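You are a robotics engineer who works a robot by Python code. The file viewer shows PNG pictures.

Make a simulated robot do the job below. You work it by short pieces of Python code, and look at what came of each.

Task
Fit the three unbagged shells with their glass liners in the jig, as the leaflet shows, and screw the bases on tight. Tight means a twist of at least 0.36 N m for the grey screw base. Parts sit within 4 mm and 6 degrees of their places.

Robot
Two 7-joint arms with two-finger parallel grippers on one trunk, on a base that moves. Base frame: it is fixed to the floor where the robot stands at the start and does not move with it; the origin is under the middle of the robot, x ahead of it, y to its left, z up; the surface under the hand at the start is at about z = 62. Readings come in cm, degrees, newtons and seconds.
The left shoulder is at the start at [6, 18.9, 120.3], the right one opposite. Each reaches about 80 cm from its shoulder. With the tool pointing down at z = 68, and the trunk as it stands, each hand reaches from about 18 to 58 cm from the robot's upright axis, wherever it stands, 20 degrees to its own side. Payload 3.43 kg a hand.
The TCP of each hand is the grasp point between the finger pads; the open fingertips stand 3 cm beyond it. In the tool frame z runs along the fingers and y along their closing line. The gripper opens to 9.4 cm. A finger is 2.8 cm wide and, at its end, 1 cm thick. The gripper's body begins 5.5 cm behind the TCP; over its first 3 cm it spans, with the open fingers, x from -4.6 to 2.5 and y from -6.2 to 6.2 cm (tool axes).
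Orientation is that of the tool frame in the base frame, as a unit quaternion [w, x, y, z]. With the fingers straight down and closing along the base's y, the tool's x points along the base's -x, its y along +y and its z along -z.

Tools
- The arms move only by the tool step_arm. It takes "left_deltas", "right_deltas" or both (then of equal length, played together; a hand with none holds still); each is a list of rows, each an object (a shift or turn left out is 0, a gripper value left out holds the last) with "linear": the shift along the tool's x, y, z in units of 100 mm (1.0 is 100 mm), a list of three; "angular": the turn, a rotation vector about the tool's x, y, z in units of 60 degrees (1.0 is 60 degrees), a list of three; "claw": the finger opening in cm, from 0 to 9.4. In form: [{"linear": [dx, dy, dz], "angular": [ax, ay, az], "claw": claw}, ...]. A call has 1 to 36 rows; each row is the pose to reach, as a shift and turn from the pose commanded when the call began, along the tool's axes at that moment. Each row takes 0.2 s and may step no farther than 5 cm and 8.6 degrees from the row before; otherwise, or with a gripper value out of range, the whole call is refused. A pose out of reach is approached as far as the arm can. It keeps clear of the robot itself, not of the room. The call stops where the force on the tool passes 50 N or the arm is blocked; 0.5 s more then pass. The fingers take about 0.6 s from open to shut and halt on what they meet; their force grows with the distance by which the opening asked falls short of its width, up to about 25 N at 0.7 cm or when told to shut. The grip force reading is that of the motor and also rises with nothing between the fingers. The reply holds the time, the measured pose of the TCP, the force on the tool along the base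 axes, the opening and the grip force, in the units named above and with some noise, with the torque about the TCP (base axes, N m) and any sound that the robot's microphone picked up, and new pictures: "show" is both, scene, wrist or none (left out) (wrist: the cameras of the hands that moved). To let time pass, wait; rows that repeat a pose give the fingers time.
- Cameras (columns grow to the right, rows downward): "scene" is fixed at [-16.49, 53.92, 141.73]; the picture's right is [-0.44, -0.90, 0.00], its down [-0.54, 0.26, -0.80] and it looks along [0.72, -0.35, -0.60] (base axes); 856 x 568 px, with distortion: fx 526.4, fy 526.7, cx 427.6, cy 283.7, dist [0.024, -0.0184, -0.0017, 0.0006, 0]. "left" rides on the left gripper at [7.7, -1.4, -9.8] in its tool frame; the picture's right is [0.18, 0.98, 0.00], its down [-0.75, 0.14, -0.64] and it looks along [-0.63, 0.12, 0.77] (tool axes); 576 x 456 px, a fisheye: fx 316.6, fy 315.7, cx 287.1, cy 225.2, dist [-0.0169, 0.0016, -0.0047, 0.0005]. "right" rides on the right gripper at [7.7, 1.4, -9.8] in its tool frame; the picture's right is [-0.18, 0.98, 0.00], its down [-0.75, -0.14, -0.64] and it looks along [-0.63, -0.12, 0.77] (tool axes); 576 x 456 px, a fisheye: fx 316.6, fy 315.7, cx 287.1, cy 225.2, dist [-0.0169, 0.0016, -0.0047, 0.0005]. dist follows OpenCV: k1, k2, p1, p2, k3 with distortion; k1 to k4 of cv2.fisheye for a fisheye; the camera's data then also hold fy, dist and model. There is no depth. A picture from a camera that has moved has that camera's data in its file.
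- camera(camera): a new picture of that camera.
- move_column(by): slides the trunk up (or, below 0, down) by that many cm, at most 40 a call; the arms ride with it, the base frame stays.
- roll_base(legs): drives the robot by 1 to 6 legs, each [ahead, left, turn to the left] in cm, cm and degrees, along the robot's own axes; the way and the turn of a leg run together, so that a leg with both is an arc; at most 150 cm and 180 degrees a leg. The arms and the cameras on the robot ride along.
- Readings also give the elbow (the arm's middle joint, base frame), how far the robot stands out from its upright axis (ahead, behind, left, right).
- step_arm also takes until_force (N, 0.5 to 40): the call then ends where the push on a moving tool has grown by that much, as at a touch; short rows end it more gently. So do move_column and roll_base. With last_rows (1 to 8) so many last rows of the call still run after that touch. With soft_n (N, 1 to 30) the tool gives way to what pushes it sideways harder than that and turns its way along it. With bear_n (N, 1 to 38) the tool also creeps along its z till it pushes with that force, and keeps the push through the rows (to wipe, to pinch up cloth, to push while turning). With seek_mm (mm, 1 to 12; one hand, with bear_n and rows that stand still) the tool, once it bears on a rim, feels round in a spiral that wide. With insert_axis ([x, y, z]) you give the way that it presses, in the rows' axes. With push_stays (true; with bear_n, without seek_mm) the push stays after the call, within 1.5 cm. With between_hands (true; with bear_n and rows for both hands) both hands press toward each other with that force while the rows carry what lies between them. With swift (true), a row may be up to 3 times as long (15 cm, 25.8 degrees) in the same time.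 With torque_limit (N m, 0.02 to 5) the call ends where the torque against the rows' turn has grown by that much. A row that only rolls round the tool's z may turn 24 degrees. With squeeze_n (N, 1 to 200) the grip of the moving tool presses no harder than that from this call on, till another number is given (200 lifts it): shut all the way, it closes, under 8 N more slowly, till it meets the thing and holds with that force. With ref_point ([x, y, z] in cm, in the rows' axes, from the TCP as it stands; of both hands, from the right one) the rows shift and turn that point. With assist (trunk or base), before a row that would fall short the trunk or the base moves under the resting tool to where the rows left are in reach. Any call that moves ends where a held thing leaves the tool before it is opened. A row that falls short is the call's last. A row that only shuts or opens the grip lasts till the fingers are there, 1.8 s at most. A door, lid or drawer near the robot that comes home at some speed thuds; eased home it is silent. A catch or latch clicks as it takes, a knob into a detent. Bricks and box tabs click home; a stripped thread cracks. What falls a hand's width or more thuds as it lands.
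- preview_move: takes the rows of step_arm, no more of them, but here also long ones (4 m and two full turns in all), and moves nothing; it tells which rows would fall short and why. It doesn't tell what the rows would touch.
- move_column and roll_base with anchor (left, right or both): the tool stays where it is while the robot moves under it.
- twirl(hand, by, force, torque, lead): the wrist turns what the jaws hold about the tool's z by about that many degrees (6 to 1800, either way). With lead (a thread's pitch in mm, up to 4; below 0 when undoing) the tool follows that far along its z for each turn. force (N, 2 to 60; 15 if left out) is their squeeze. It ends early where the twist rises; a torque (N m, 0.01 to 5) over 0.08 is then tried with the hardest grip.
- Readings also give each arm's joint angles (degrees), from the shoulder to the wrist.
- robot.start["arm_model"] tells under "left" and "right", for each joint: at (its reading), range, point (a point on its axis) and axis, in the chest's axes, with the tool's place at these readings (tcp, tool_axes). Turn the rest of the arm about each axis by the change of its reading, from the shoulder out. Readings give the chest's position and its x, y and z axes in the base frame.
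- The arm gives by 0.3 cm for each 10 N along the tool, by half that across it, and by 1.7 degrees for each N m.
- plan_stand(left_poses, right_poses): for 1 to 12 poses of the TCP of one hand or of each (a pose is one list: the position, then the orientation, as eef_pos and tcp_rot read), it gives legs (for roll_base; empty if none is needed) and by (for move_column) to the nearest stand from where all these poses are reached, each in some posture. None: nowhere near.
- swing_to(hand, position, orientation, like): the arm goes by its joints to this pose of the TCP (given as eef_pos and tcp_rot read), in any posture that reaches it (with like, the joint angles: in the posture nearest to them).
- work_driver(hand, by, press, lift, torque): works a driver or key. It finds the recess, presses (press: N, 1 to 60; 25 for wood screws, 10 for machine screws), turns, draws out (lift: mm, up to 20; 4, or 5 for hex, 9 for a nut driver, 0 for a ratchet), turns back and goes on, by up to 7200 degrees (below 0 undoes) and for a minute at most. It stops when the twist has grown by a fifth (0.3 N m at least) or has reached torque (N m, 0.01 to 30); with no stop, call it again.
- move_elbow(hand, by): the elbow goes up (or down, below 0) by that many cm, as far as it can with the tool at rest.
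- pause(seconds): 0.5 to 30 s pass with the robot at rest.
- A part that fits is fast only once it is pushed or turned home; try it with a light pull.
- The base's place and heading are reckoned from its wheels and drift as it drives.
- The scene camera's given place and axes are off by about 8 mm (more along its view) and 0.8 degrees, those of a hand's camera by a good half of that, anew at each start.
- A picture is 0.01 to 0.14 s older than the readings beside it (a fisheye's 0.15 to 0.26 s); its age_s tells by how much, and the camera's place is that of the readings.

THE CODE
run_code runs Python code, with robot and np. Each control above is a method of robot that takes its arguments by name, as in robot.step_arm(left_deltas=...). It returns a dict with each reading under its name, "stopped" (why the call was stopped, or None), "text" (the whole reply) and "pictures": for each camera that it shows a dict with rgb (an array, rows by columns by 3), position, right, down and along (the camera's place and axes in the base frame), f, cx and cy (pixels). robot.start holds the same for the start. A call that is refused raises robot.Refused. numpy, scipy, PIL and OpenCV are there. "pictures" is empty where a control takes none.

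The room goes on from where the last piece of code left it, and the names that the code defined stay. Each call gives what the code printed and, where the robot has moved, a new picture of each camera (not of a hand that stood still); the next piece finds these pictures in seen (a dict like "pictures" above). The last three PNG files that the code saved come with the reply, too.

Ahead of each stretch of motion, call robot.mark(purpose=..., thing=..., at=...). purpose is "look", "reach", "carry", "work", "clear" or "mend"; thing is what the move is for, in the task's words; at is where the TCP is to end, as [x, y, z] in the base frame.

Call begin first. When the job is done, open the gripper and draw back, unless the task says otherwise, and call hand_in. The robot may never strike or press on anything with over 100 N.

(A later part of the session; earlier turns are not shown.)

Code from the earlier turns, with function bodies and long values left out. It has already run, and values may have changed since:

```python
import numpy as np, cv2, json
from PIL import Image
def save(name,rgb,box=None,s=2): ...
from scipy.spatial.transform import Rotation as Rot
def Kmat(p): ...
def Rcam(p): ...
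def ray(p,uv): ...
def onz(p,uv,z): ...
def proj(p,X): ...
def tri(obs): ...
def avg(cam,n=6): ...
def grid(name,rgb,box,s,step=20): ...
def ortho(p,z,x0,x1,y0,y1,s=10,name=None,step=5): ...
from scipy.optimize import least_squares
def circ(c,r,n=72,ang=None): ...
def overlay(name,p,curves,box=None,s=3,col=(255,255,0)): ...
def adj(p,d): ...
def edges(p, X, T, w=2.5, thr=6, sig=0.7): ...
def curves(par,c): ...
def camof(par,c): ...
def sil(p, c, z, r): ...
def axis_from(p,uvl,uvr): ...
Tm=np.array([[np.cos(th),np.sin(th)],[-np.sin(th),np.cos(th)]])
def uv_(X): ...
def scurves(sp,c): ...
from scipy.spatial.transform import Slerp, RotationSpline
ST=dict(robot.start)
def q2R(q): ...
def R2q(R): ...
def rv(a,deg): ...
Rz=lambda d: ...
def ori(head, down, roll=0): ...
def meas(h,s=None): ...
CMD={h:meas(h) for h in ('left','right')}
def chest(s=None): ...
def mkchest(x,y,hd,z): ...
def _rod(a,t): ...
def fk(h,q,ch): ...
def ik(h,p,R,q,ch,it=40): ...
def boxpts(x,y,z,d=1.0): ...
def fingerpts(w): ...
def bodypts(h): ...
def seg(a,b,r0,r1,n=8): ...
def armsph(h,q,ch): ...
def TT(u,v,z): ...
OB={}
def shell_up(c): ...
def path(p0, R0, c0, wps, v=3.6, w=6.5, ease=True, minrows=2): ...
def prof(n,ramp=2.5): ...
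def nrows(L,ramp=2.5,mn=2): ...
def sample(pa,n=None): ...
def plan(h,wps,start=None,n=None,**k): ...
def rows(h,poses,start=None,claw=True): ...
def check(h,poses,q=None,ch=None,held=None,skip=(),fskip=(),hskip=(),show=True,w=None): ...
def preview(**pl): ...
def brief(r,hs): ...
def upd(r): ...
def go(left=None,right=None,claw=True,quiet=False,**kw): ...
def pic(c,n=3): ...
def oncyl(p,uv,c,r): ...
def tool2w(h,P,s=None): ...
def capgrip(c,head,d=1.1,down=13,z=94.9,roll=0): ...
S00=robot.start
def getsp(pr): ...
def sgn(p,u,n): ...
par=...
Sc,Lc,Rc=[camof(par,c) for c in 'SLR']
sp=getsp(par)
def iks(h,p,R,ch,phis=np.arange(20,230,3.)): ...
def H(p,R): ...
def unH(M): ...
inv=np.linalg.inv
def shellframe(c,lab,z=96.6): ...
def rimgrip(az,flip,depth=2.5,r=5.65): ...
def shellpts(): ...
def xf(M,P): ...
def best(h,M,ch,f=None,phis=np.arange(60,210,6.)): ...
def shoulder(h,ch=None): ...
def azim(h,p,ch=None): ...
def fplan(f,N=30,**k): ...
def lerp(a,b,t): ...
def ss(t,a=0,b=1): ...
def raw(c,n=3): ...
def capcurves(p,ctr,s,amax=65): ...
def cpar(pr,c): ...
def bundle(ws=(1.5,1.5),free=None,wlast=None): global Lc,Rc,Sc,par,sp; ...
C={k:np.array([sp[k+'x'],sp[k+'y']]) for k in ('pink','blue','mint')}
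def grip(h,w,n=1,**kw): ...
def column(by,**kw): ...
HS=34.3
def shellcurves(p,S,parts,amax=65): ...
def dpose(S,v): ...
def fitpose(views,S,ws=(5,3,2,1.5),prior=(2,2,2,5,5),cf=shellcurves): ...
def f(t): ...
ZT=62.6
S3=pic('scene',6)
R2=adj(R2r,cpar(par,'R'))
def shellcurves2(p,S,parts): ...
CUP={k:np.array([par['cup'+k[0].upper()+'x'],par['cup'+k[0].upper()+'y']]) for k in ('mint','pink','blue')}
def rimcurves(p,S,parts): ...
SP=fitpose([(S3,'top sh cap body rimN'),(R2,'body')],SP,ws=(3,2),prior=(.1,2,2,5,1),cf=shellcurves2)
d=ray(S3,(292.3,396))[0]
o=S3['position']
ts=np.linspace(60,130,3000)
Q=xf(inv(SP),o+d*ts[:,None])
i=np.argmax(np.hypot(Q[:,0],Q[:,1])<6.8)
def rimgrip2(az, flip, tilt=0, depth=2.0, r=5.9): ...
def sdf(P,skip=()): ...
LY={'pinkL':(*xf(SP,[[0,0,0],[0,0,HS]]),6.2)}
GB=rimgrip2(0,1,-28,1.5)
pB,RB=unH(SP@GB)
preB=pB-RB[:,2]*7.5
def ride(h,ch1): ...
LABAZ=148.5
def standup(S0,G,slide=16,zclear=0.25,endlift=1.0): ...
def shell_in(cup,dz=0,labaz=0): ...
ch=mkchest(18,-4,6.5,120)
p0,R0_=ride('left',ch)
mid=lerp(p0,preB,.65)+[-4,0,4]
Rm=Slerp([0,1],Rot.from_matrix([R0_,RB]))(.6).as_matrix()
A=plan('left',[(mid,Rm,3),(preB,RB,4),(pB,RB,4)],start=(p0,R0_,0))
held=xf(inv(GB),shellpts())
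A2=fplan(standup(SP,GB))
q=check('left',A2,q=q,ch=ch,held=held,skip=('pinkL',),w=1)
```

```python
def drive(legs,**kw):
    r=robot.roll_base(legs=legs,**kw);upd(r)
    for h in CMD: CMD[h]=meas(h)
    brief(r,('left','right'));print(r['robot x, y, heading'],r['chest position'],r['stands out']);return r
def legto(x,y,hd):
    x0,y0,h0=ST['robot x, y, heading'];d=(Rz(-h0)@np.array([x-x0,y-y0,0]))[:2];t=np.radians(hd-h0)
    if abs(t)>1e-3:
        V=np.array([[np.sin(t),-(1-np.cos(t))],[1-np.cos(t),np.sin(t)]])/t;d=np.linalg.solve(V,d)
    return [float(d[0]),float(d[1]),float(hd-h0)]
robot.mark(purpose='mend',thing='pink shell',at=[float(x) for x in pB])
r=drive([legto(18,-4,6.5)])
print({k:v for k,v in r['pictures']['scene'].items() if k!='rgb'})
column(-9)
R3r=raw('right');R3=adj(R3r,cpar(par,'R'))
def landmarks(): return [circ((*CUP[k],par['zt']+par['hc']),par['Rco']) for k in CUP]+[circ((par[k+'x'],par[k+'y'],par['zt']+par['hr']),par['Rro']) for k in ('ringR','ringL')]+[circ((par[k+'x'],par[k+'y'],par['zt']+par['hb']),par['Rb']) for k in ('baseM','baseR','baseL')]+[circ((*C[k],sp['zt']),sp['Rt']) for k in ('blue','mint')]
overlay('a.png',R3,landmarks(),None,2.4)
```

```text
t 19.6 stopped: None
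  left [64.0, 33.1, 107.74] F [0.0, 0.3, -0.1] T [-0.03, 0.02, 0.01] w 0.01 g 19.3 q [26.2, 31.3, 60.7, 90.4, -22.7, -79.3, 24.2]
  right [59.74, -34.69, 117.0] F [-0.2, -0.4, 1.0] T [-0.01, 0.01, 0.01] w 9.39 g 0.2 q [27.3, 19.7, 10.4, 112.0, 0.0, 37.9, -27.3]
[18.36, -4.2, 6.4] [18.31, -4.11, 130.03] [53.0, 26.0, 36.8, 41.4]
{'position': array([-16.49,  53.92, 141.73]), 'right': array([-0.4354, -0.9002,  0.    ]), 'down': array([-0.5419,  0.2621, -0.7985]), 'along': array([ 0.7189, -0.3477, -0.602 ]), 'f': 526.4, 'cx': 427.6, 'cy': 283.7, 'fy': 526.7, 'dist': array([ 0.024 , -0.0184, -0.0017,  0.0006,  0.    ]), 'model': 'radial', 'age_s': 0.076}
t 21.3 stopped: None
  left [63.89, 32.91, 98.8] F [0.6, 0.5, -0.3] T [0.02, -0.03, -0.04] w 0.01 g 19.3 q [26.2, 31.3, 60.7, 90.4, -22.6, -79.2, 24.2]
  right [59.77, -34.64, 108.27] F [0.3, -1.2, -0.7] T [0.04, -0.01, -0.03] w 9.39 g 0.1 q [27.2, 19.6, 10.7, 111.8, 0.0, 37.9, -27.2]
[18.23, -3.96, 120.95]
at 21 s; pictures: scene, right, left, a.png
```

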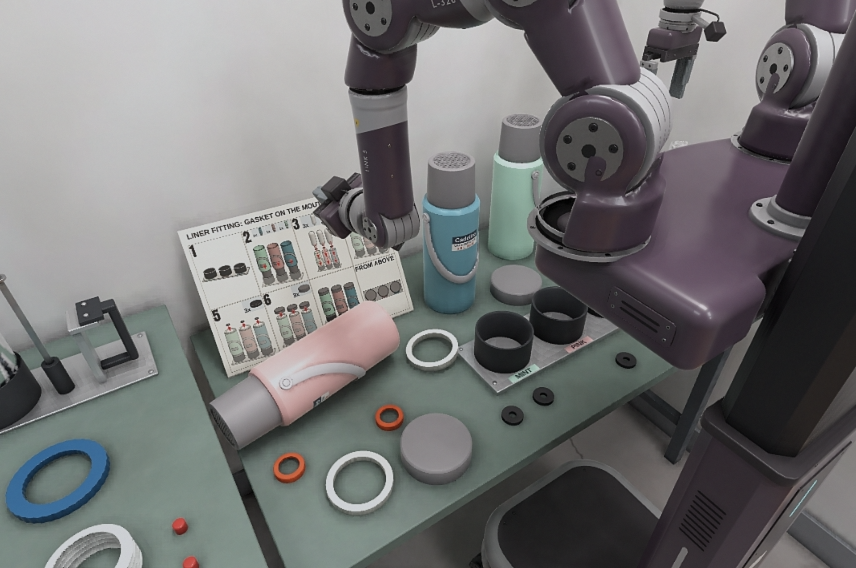

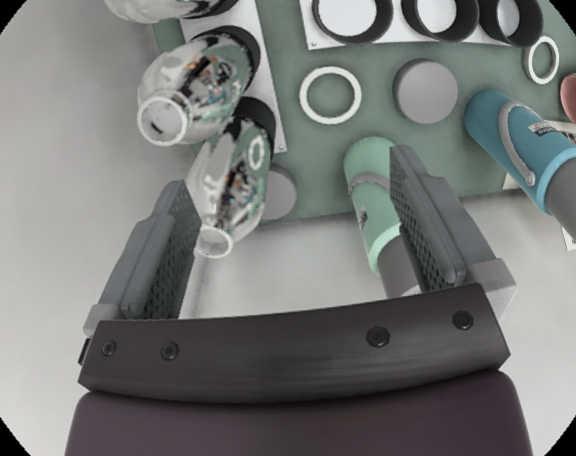

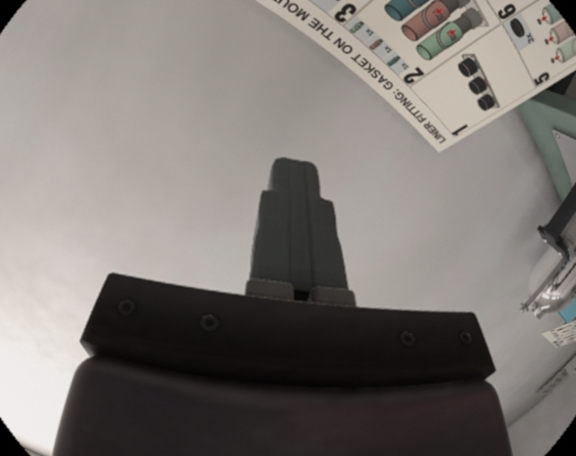

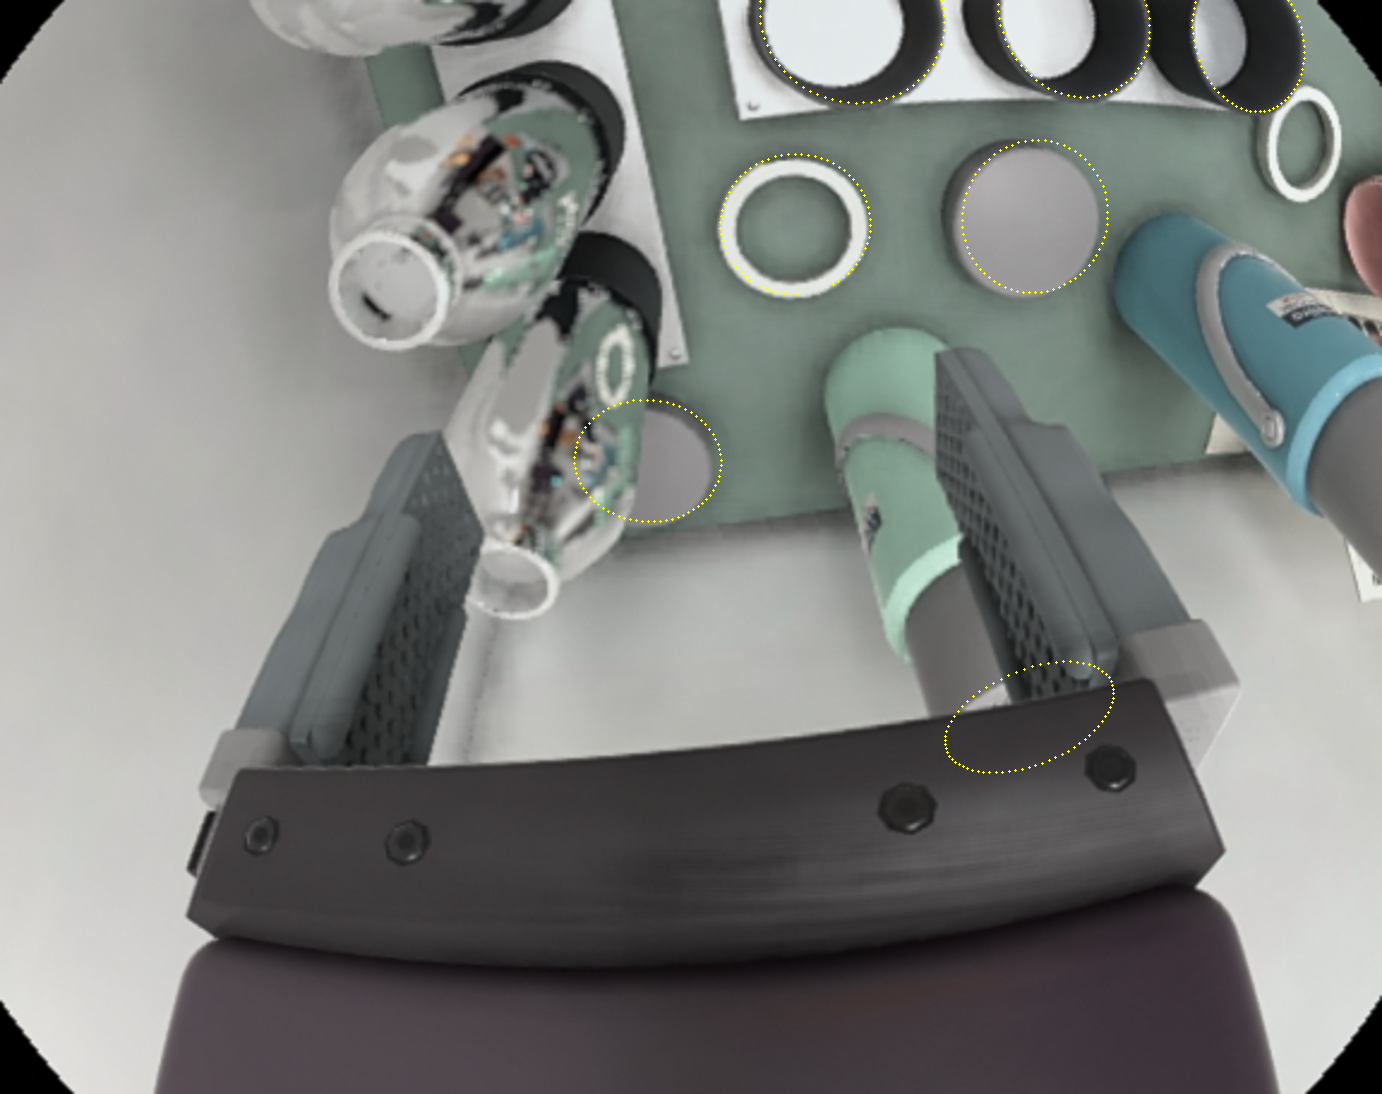

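```python
DR=np.eye(4)
def meas(h,s=None):
    M=H(np.array((s or ST)[h+'_eef_pos'],float),q2R((s or ST)[h+'_tcp_rot']));return unH(M if s is S00 else DR@M)
def chest(s=None):
    s=s or ST;return unH(DR@H(np.array(s['chest position'],float),np.array(s['chest axes'],float).T))
def mv(p,M):
    q=dict(p);q['position']=xf(M,[p['position']])[0]
    for k in ('right','down','along'): q[k]=M[:3,:3]@p[k]
    return q
def fix(p,c): q=adj(p,cpar(par,c[0].upper()));return q if c=='scene' else mv(q,DR)
def pic(c,n=3): return fix(avg(c,n),c)
def lmcurves(p,names):
    out=[];pos=p['position'];zt=par['zt']
    for o in names.split():
        x,y=par[o+'x'],par[o+'y'];a0=np.arctan2(pos[1]-y,pos[0]-x);near=a0+np.radians(np.linspace(-75,75,20));far=near+np.pi
        if o[0]=='r': L=[(par['Rro'],par['hr'],far),(par['Rri'],par['hr'],near),(par['Rro'],par['hr'],near),(par['Rri'],par['hr'],far)]
        if o[0]=='g': L=[(par['Rgo'],par['hg'],far),(par['Rgi'],par['hg'],near)]
        if o[0]=='p': L=[(par['Rpo'],par['hp'],far),(par['Rpo'],0,near)]
        if o[0]=='b': L=[(par['Rb'],par['hb'],far),(par['Rb'],0,near)]
        if o[0]=='c': L=[(par['Rco'],par['hc'],far),(par['Rco'],par['hpl'],near),(par['Rci'],par['hpl'],far[4:16])]
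        for r,h,a in L: out.append((circ((x,y,zt+h),r,ang=a),np.c_[-np.sin(a),np.cos(a),0*a]))
    return np.vstack([a for a,b in out]),np.vstack([b for a,b in out])
def locate(views,ws=(5,3,2,1.5),apply=True,prior=(1,1,1,.3)):
    global DR
    c0=np.r_[chest()[0][:2],0];Mv=lambda v:H(c0+[v[0],v[1],v[3]],np.eye(3))@H(np.zeros(3),Rz(v[2]))@H(-c0,np.eye(3));v=np.zeros(4)
    cs=[lmcurves(p,n) if isinstance(n,str) else n for p,n in views]
    for w in ws:
        ob=[]
        for (p,_),(X,T) in zip(views,cs):
            q=mv(p,Mv(v));u,n,ok=edges(q,X,T,w);ob.append((u,n,ok,sgn(q,u,n)))
        def res(v):
            r=[v/np.array(prior)*2]
            for (p,_),(X,T),(u,n,ok,sg_) in zip(views,cs,ob):
                e=(((proj(mv(p,Mv(v)),X)-u)*n).sum(1)-par['eb']*sg_)[ok];r.append(np.sign(e)*np.sqrt(np.log1p((e/0.7)**2)))
            return np.concatenate(r)
        s=least_squares(res,v);v=s.x
    print('drift x,y,yaw,z',v.round(2),'cost/pt %.2f'%(2*s.cost/len(s.fun)),len(s.fun))
    if apply:
        M=Mv(v*[1,1,1,0]);DR=M@DR
        for h in CMD: CMD[h]=unH(M@H(*CMD[h]))
    return v
locate([(R3,'ringR baseM cupB cupP cupM')])
a=raw('scene',2);r=robot.pause(seconds=1.0);upd(r);b=raw('scene',2)
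print(np.abs(a['rgb'].astype(float)-b['rgb'])[300:450,210:410].mean(),np.abs(a['rgb'].astype(float)-b['rgb'])[50:150,50:250].mean())
Image.fromarray(np.vstack([a['rgb'][290:460,195:420],b['rgb'][290:460,195:420]])).resize((900,1360),Image.BICUBIC).save('a.png')
```

```text
drift x,y,yaw,z [-0.32  0.18  0.01 -0.08] cost/pt 0.22 193
0.6216222222222222 0.5990166666666666
at 22 s; pictures: scene, a.png
```

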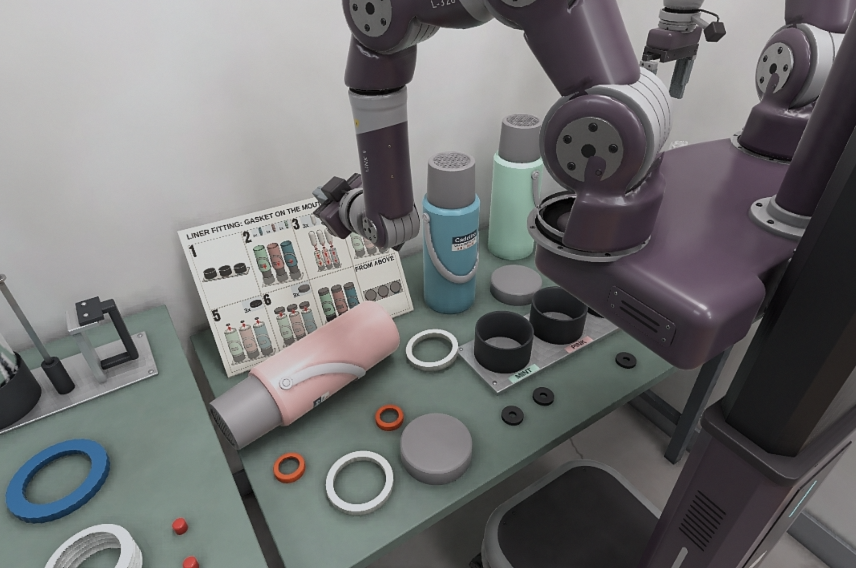

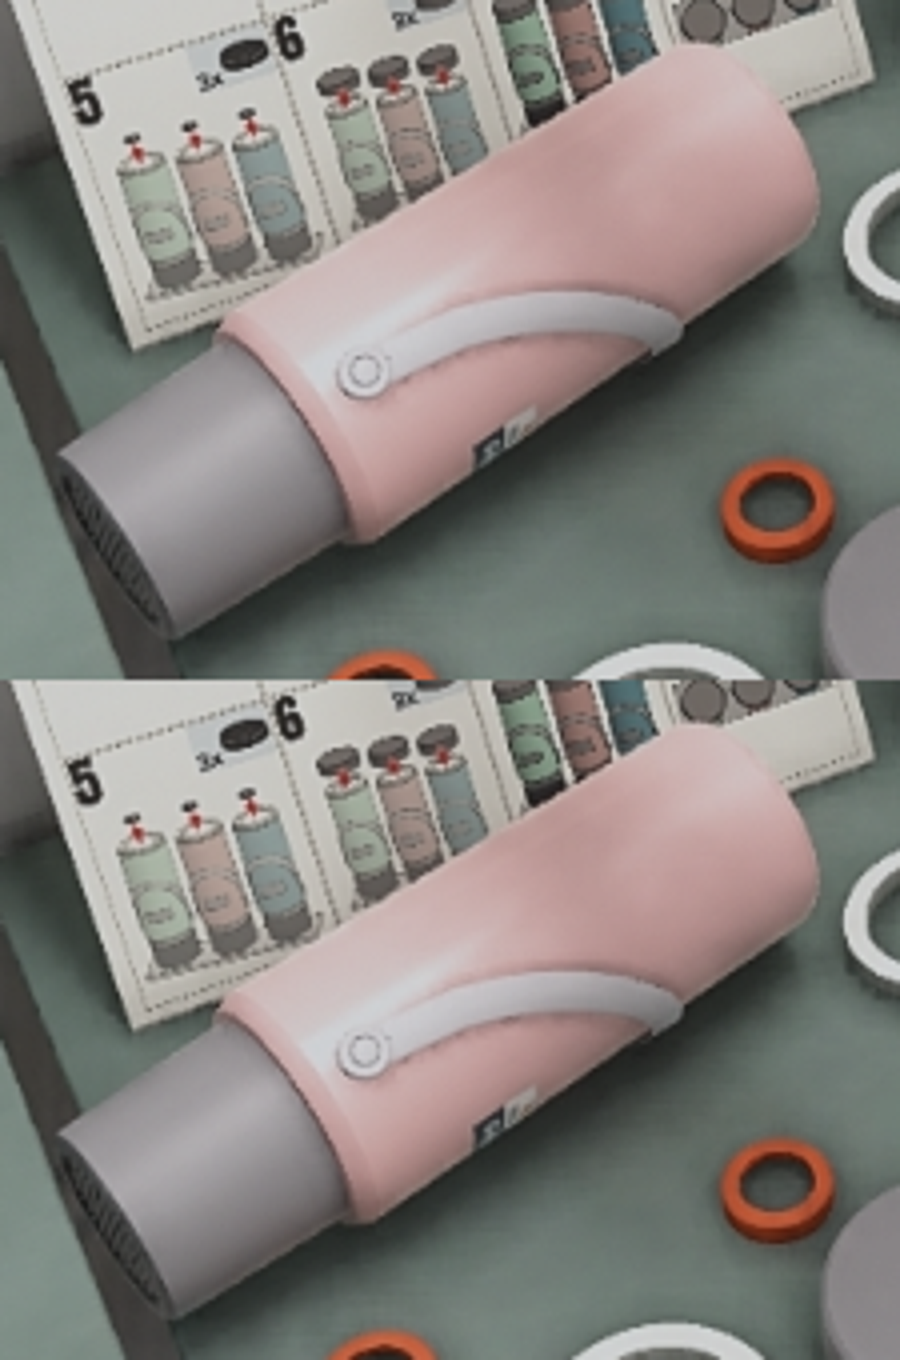

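```python
S4=fix(b,'scene');R3=fix(R3r,'right')
SP0=SP.copy();SP0[:3,3]+=[1.1,0.4,0]
SP=fitpose([(S4,'top sh cap body rimN')],SP0,ws=(5,3,2),prior=(.1,2,2,5,.5),cf=shellcurves2);print(xf(SP,[[0,0,0],[0,0,HS]]).round(2))
# make x point straight up
z=SP[:3,2];x=np.array([0,0,1.])-z*z[2];x/=np.linalg.norm(x);SP[:3,:3]=np.c_[x,np.cross(z,x),z]
d=ray(S4,(285.5,382.7))[0];o=S4['position'];Q=xf(inv(SP),o+d*ts[:,None]);i=np.argmax(np.hypot(Q[:,0],Q[:,1])<6.8);piv=np.degrees(np.arctan2(Q[i,1],Q[i,0]));print('pivot az',piv);LABAZ=piv+90
LY={'pinkL':(*xf(SP,[[0,0,0],[0,0,HS]]),6.2)}
GB=rimgrip2(0,1,-31,1.5);pB,RB=unH(SP@GB);preB=pB-RB[:,2]*7.5
p0,R0_=CMD['left'];mid=lerp(p0,preB,.65)+[-4,0,4];Rm=Slerp([0,1],Rot.from_matrix([R0_,RB]))(.6).as_matrix()
A=plan('left',[(mid,Rm,3),(preB,RB,4)]);q=check('left',A);preview(left=A)
check('left',plan('left',[(pB,RB,4)],start=A[-1]),q=q,fskip=('pinkL',));print(preB,pB)
overlay('a.png',R3,[xf(SP,circ((0,0,HS),6.1))],(496,40,576,160),8)
```

```text
fit [-0.01  1.15  0.02  0.11  0.02] cost/pt 0.30 n 134
[[50.16 59.36 68.71]
 [61.09 26.86 69.51]]
pivot az 37.43438394325153
left n 21 ikerr 0.01 qend [ -30.  120.   11.   29.  101.  -93. -109.] qmin [ -30.   27.   11.   29.  -20.  -93. -109.] qmax [ 25. 120.  65.  97. 101. -71.  22.] 
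    [(('fing', 'pinkL'), (1.3, 18)), (('body', 'cupM'), (1.4, 19)), (('arm', 'cupM'), (1.6, 20)), (('body', 'blue'), (3.2, 20)), (('arm', 'blue'), (3.4, 20))]
left hand would fall short: row 20, 21 (row 20: the arm would meet the robot's body; short by 0.5 cm and 1.0 degrees; the last pose is in reach with the trunk moved by -5.0 cm; with assist the robot looks for a place from which the rows are in reach)
left n 5 ikerr 0.01 qend [ -18.  118.   13.   31.   90.  -89. -107.] qmin [ -29.  118.   12.   30.   90.  -92. -109.] qmax [ -18.  119.   13.   31.  100.  -89. -107.] 
    [(('arm', 'cupM'), (1.6, 1)), (('body', 'pinkL'), (1.9, 4)), (('body', 'cupM'), (2.1, 0)), (('body', 'blue'), (3.2, 0)), (('arm', 'blue'), (3.4, 4))]
[58.95682214 21.08530093 75.52475091] [60.56949827 28.40832273 75.37432688]
at 22 s; pictures: scene, a.png
```

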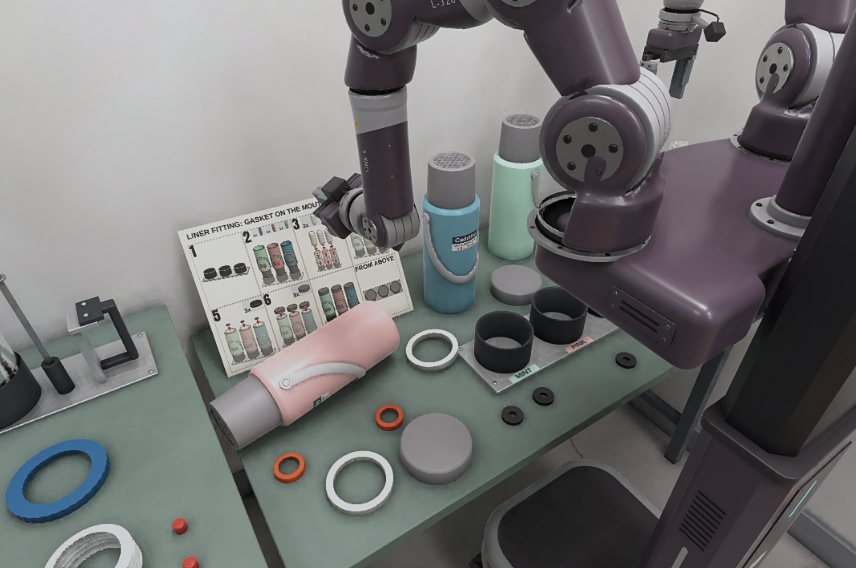

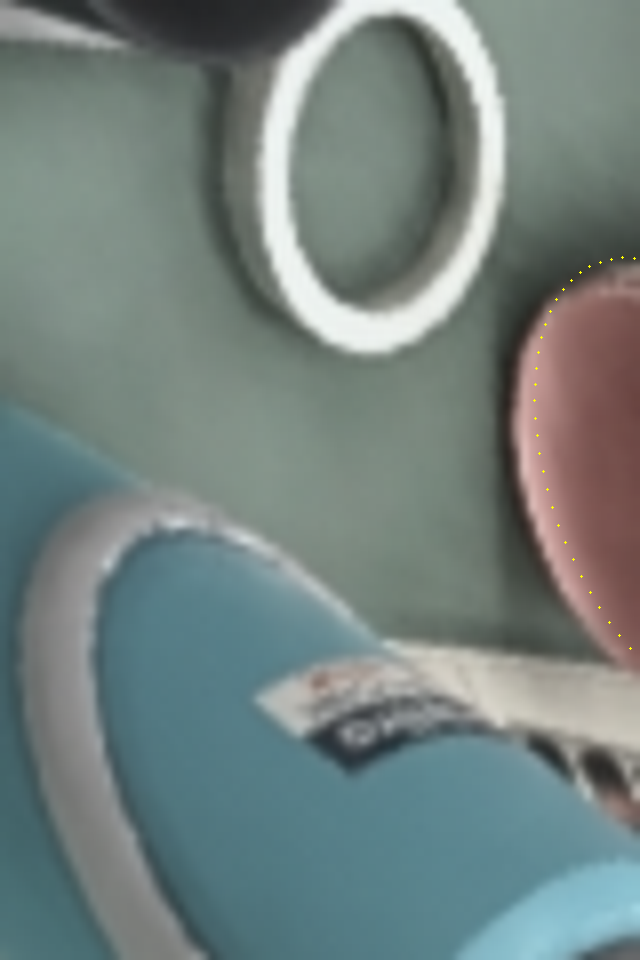

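```python
SP[:3,:3]=rv(SP[:3,1],-0.8)@SP[:3,:3];print(xf(SP,[[0,0,HS]]))
GB=rimgrip2(0,1,-28,1.5);pB,RB=unH(SP@GB);preB=pB-RB[:,2]*7.5+[0,0,0.5]
column(-5)
p0,R0_=CMD['left'];mid=lerp(p0,preB,.65)+[-4,-1,4];Rm=Slerp([0,1],Rot.from_matrix([R0_,RB]))(.6).as_matrix()
A=plan('left',[(mid,Rm,3),(preB,RB,4)]);q=check('left',A);preview(left=A)
```

```text
[[61.09400651 26.84865105 69.03219026]]
t 23.5 stopped: None
  left [63.89, 33.08, 93.68] F [0.5, 0.7, 1.2] T [0.0, 0.03, -0.02] w 0.01 g 19.7 q [26.1, 31.7, 60.7, 90.1, -22.5, -79.3, 24.2]
  right [59.83, -34.75, 103.12] F [-0.2, 0.3, 0.8] T [-0.01, 0.0, 0.0] w 9.39 g 0.0 q [27.2, 19.8, 10.8, 111.6, 0.0, 37.8, -27.2]
[18.34, -4.11, 116.06]
left n 21 ikerr 0.02 qend [ -30.  104.   19.   42.  103.  -93. -105.] qmin [ -30.   25.   19.   42.  -21.  -93. -105.] qmax [ 25. 104.  64. 100. 103. -69.  22.] 
    [(('fing', 'pinkL'), (1.6, 18)), (('arm', 'cupM'), (1.7, 20)), (('body', 'cupM'), (1.9, 19)), (('body', 'blue'), (2.1, 20)), (('arm', 'blue'), (2.3, 20))]
every row is in reach
at 23 s; pictures: scene, right, left
```

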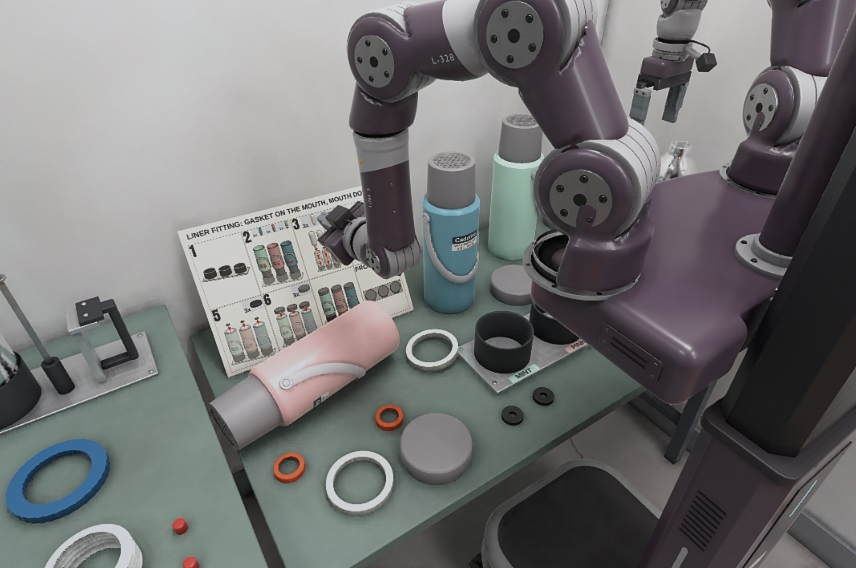

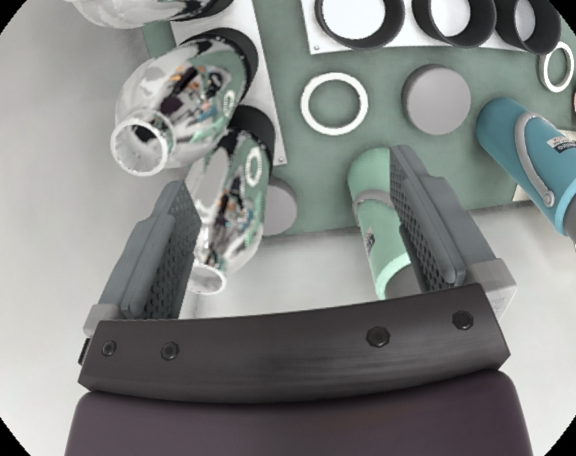

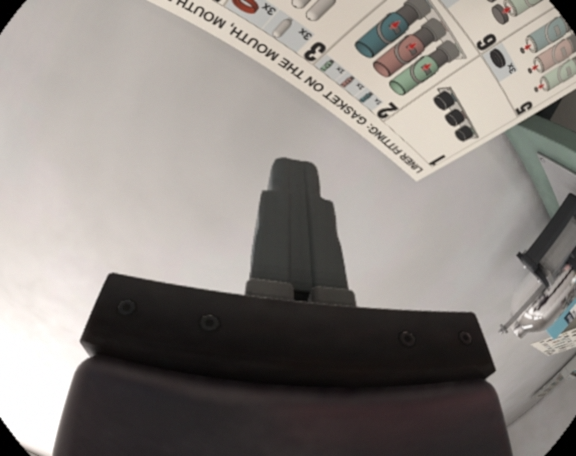

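```python
R4r=raw('right')
def camat(h,p,R):
    ref={'left':Lc,'right':Rc}[h];return mv({k:v for k,v in ref.items() if not k.startswith('_')},H(p,R)@inv(H(*meas(h,S00))))
P3=TT(79,23,81);P5=TT(76,43,69);P4=TT(79,12,81)
for i,a in enumerate(A):
    c=camat('left',*a[:2]);print(i,proj(c,P3).round(0),proj(c,P4).round(0),proj(c,P5).round(0),np.linalg.norm(c['position']-P3).round(0))
```

```text
0 [321. -11.] [193. -80.] [546.  56.] 25.0
1 [304.  -1.] [177. -60.] [527.  43.] 26.0
2 [282.  13.] [156. -32.] [499.  29.] 27.0
3 [263.  29.] [138.  -3.] [472.  18.] 28.0
4 [247.  46.] [123.  27.] [445.  11.] 29.0
5 [233.  64.] [111.  57.] [419.   7.] 30.0
6 [221.  84.] [103.  88.] [395.   6.] 31.0
7 [213. 103.] [ 98. 119.] [371.   8.] 31.0
8 [207. 123.] [ 97. 150.] [350.  11.] 32.0
9 [204. 142.] [ 99. 180.] [330.  16.] 32.0
10 [204. 161.] [105. 209.] [312.  23.] 33.0
11 [206. 179.] [114. 237.] [295.  31.] 33.0
12 [210. 196.] [126. 262.] [281.  39.] 33.0
13 [218. 212.] [142. 287.] [268.  49.] 33.0
14 [229. 226.] [163. 309.] [258.  59.] 33.0
15 [242. 238.] [187. 328.] [250.  69.] 33.0
16 [258. 248.] [214. 344.] [244.  79.] 33.0
17 [276. 254.] [244. 355.] [240.  88.] 33.0
18 [295. 257.] [277. 361.] [237.  96.] 33.0
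19 [309. 256.] [301. 361.] [236. 101.] 33.0
20 [315. 256.] [312. 360.] [235. 103.] 33.0
at 23 s; pictures: none, as the robot has not moved
```

```python
robot.mark(purpose='mend',thing='pink shell',at=[float(x) for x in pB])
A1=plan('left',[A[7]]);r=go(left=A1)
L6=pic('left',8)
def rect(p,o,ex,ey,W,Hh,s,name):
    a,b=np.meshgrid(np.arange(0,W,1/s),np.arange(Hh,0,-1/s));P=o+a[...,None]*ex+b[...,None]*ey
    uv=proj(p,P.reshape(-1,3)).reshape(a.shape+(2,)).astype(np.float32);Image.fromarray(cv2.remap(p['rgb'],uv[...,0],uv[...,1],cv2.INTER_LANCZOS4)).save(name)
o=np.array([67.8,57,ZT]);ex=np.array([69.9,15.3,ZT])-o;ex/=np.linalg.norm(ex);back=np.cross([0,0,1.],ex);ey=back*np.sin(np.radians(22))+np.array([0,0,1.])*np.cos(np.radians(22))
rect(L6,o,ex,ey,44,31,32,'a.png')
A2=plan('left',[(mid,Rm,3),(preB,RB,4)]);check('left',A2);r=go(left=A2)
L7=pic('left',4)
overlay('b.png',L7,[xf(SP,circ((0,0,HS),6.1)),xf(SP,circ((0,0,HS),5.6))],None,2.4)
```

```text
t 26.0 stopped: None
  left [58.24, 26.79, 89.67] F [-0.2, -0.3, -0.5] T [0.01, 0.0, 0.0] w 1.8 g 0.0 q [-5.8, 29.1, 62.7, 99.4, 34.4, -72.6, -11.7]
  | left joints allow a turn about the tool's z of: [160.0, -190.0]
left n 14 ikerr 0.02 qend [ -30.  104.   19.   42.  103.  -93. -105.] qmin [ -30.   30.   19.   42.   37.  -93. -105.] qmax [ -7. 104.  62.  99. 103. -69. -13.] 
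    [(('fing', 'pinkL'), (1.6, 11)), (('arm', 'cupM'), (1.7, 13)), (('body', 'cupM'), (1.9, 12)), (('body', 'blue'), (2.1, 13)), (('arm', 'blue'), (2.3, 13))]
t 29.5 stopped: None
  left [59.69, 20.6, 75.5] F [-0.4, -1.0, -0.6] T [0.01, 0.05, -0.03] w 4.02 g 0.1 q [-30.1, 103.3, 18.9, 43.2, 103.7, -93.1, -104.0]
  | left joints allow a turn about the tool's z of: [70.0, -290.0]
at 30 s; pictures: scene, left, a.png, b.png
```

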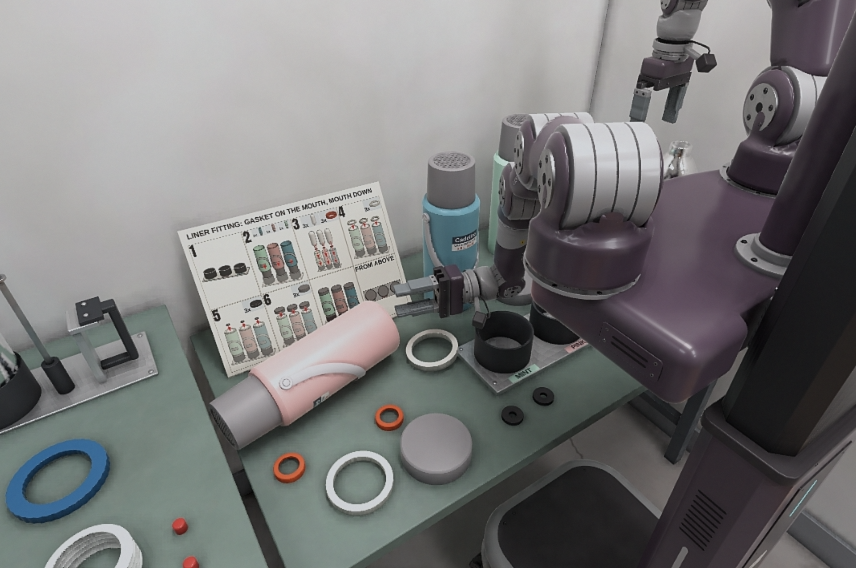

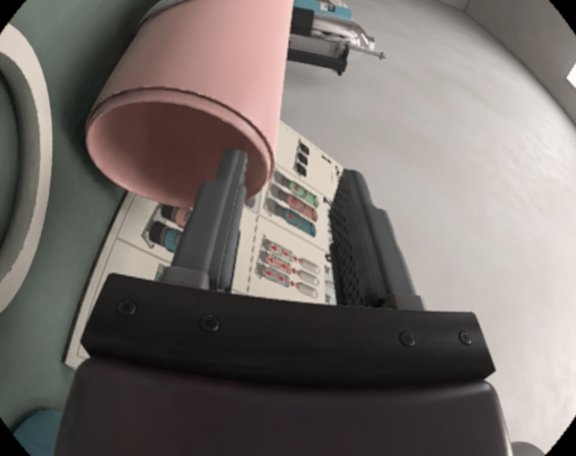

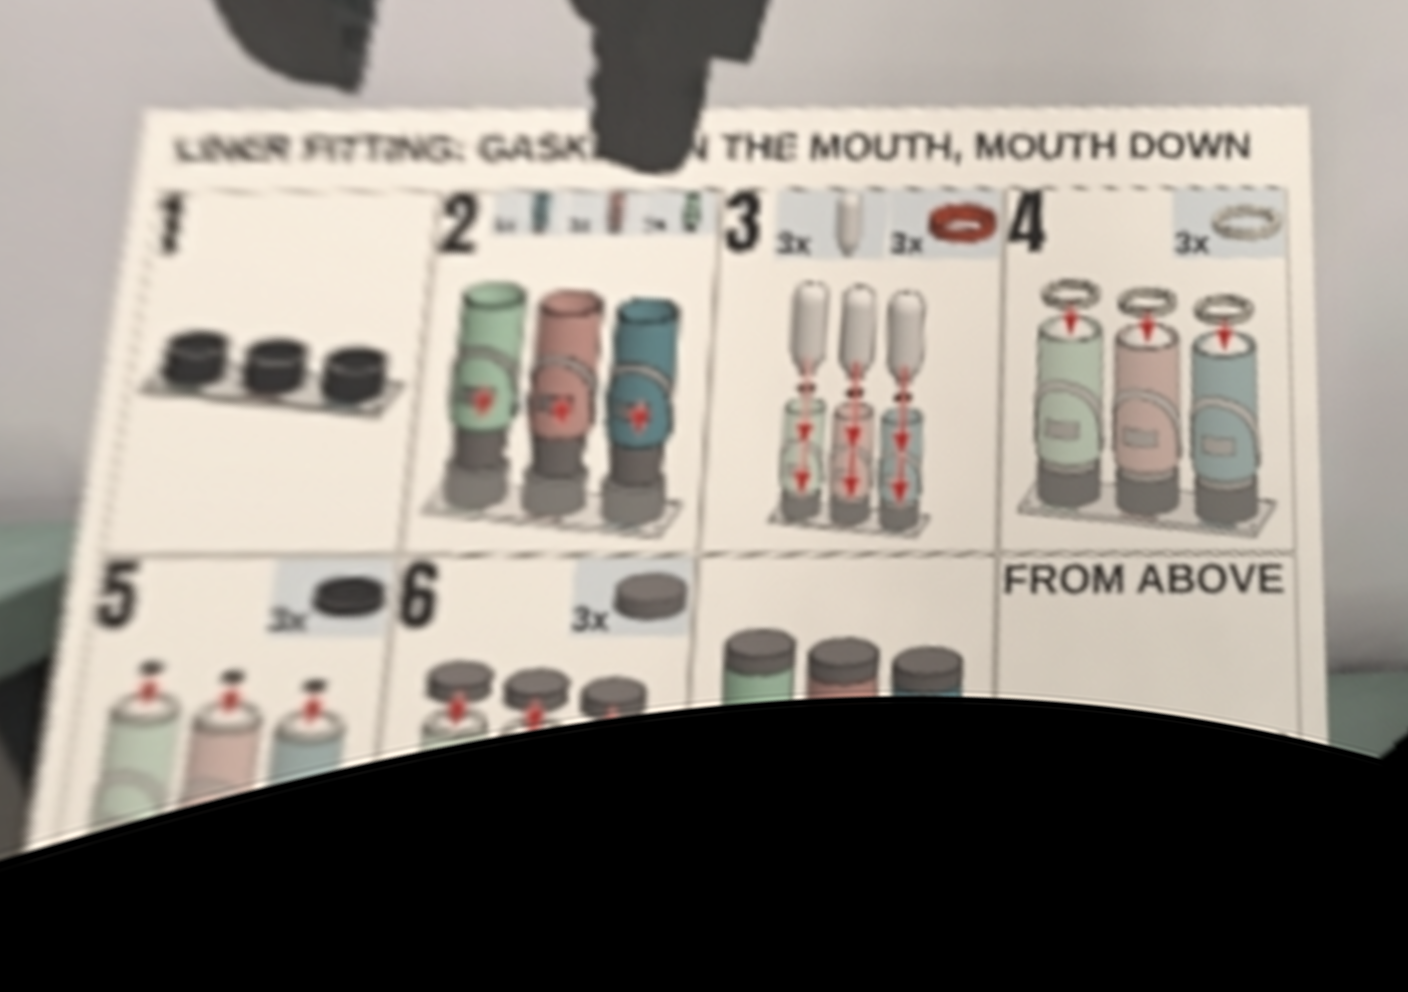

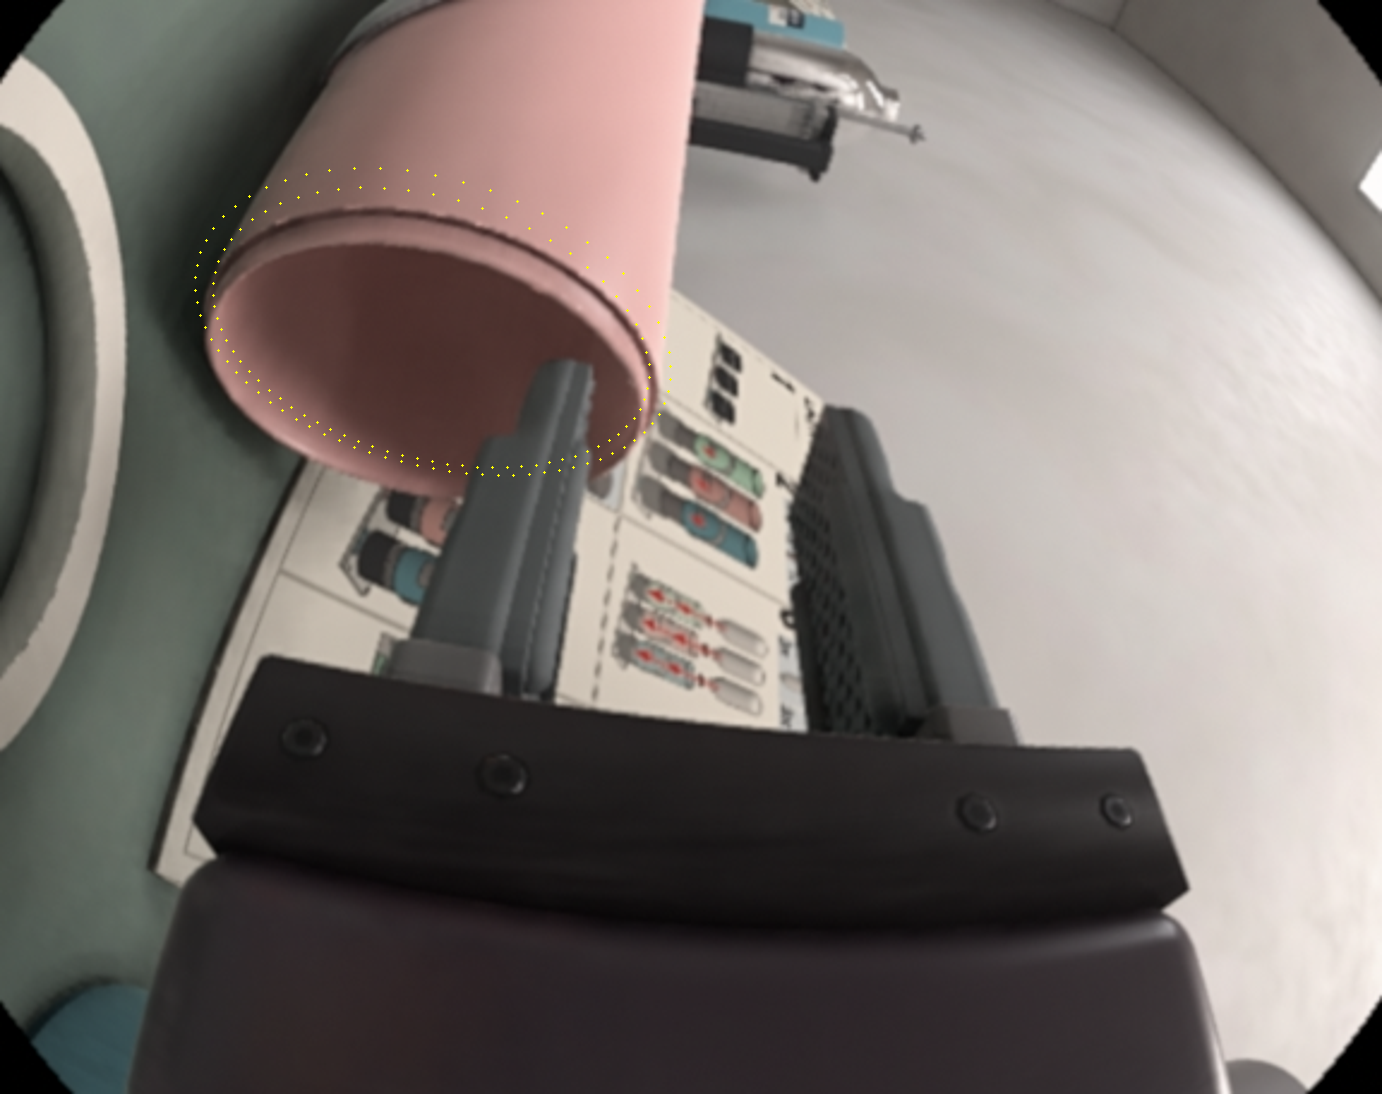

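```python
grid('a.png',L7['rgb'],(70,0,310,220),5.5,10)
pk=lambda L:np.array(L,float)/2.4-0.29
inner=pk([(235,283),(280,255),(350,243),(420,249),(500,272),(570,312),(620,360),(643,410)])
step=pk([(225,275),(270,229),(340,210),(420,212),(500,234),(570,277),(625,335),(653,395)])
outfar=pk([(208,340),(235,392),(290,440),(360,478),(430,497),(620,467),(650,432)])
def hitplane(p,uv,S,z):
    Si=inv(S);o=xf(Si,[p['position']])[0];d=ray(p,uv)@Si[:3,:3].T;return o+d*((z-o[2])/d[:,2])[:,None]
X0,T0=shellcurves2(S4,SP,'top sh cap body rimN');u0,n0,ok0=edges(S4,X0,T0,3)
Xb,Tb=shellcurves(L7,SP,'body');m=proj(L7,Xb)[:,1]>5;ub,nb,okb=edges(L7,Xb,Tb,8);okb&=m
def res(v):
    S=dpose(SP,v[:5]);Hs,Hb,Ri,Ro=v[5:]
    r=[(np.hypot(*hitplane(L7,inner,S,Hs)[:,:2].T)-Ri)*10,(np.hypot(*hitplane(L7,step,S,Hb)[:,:2].T)-6.1)*10,(np.hypot(*hitplane(L7,outfar,S,Hs)[:,:2].T)-Ro)*10]
    r.append(((proj(S4,shellcurves2(S4,S,'top sh cap body rimN')[0])-u0)*n0).sum(1)[ok0]*.25)
    r.append(((proj(L7,shellcurves(L7,S,'body')[0])-ub)*nb).sum(1)[okb]*.4)
    r.append([(xf(S,[[0,0,9]])[0,2]-68.72)/.15,(xf(S,[[0,0,33]])[0,2]-68.72)/.15,(Ro-Ri-.25)/.08])
    return np.concatenate(r)
s=least_squares(res,[0,0,0,0,0,34.6,34,5.6,5.85],loss='soft_l1');print(s.x.round(2),s.cost,s.fun[:23].round(1))
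SP2=dpose(SP,s.x[:5]);Hs_,Hb_,Ri_,Ro_=s.x[5:];print(xf(SP2,[[0,0,0],[0,0,Hs_]]).round(2))
overlay('b.png',L7,[xf(SP2,circ((0,0,Hb_),6.1)),xf(SP2,circ((0,0,Hs_),Ri_)),xf(SP2,circ((0,0,Hs_),Ro_))],(70,0,310,220),5.5)
```

```text
[-0.96 -0.84  0.34  0.22  1.4  34.55 34.13  5.63  5.86] 26.784225331238694 [-0.4  0.1  0.1 -0.   0.  -0.3 -0.   1.1 -3.  -0.3  0.5  0.9  0.7 -1.2
 -2.7 -1.6 -1.9 -3.8 -3.9  0.3  2.2  0.5  1.3]
[[51.07 59.3  67.75]
 [62.2  26.61 68.92]]
at 30 s; pictures: a.png, b.png
```

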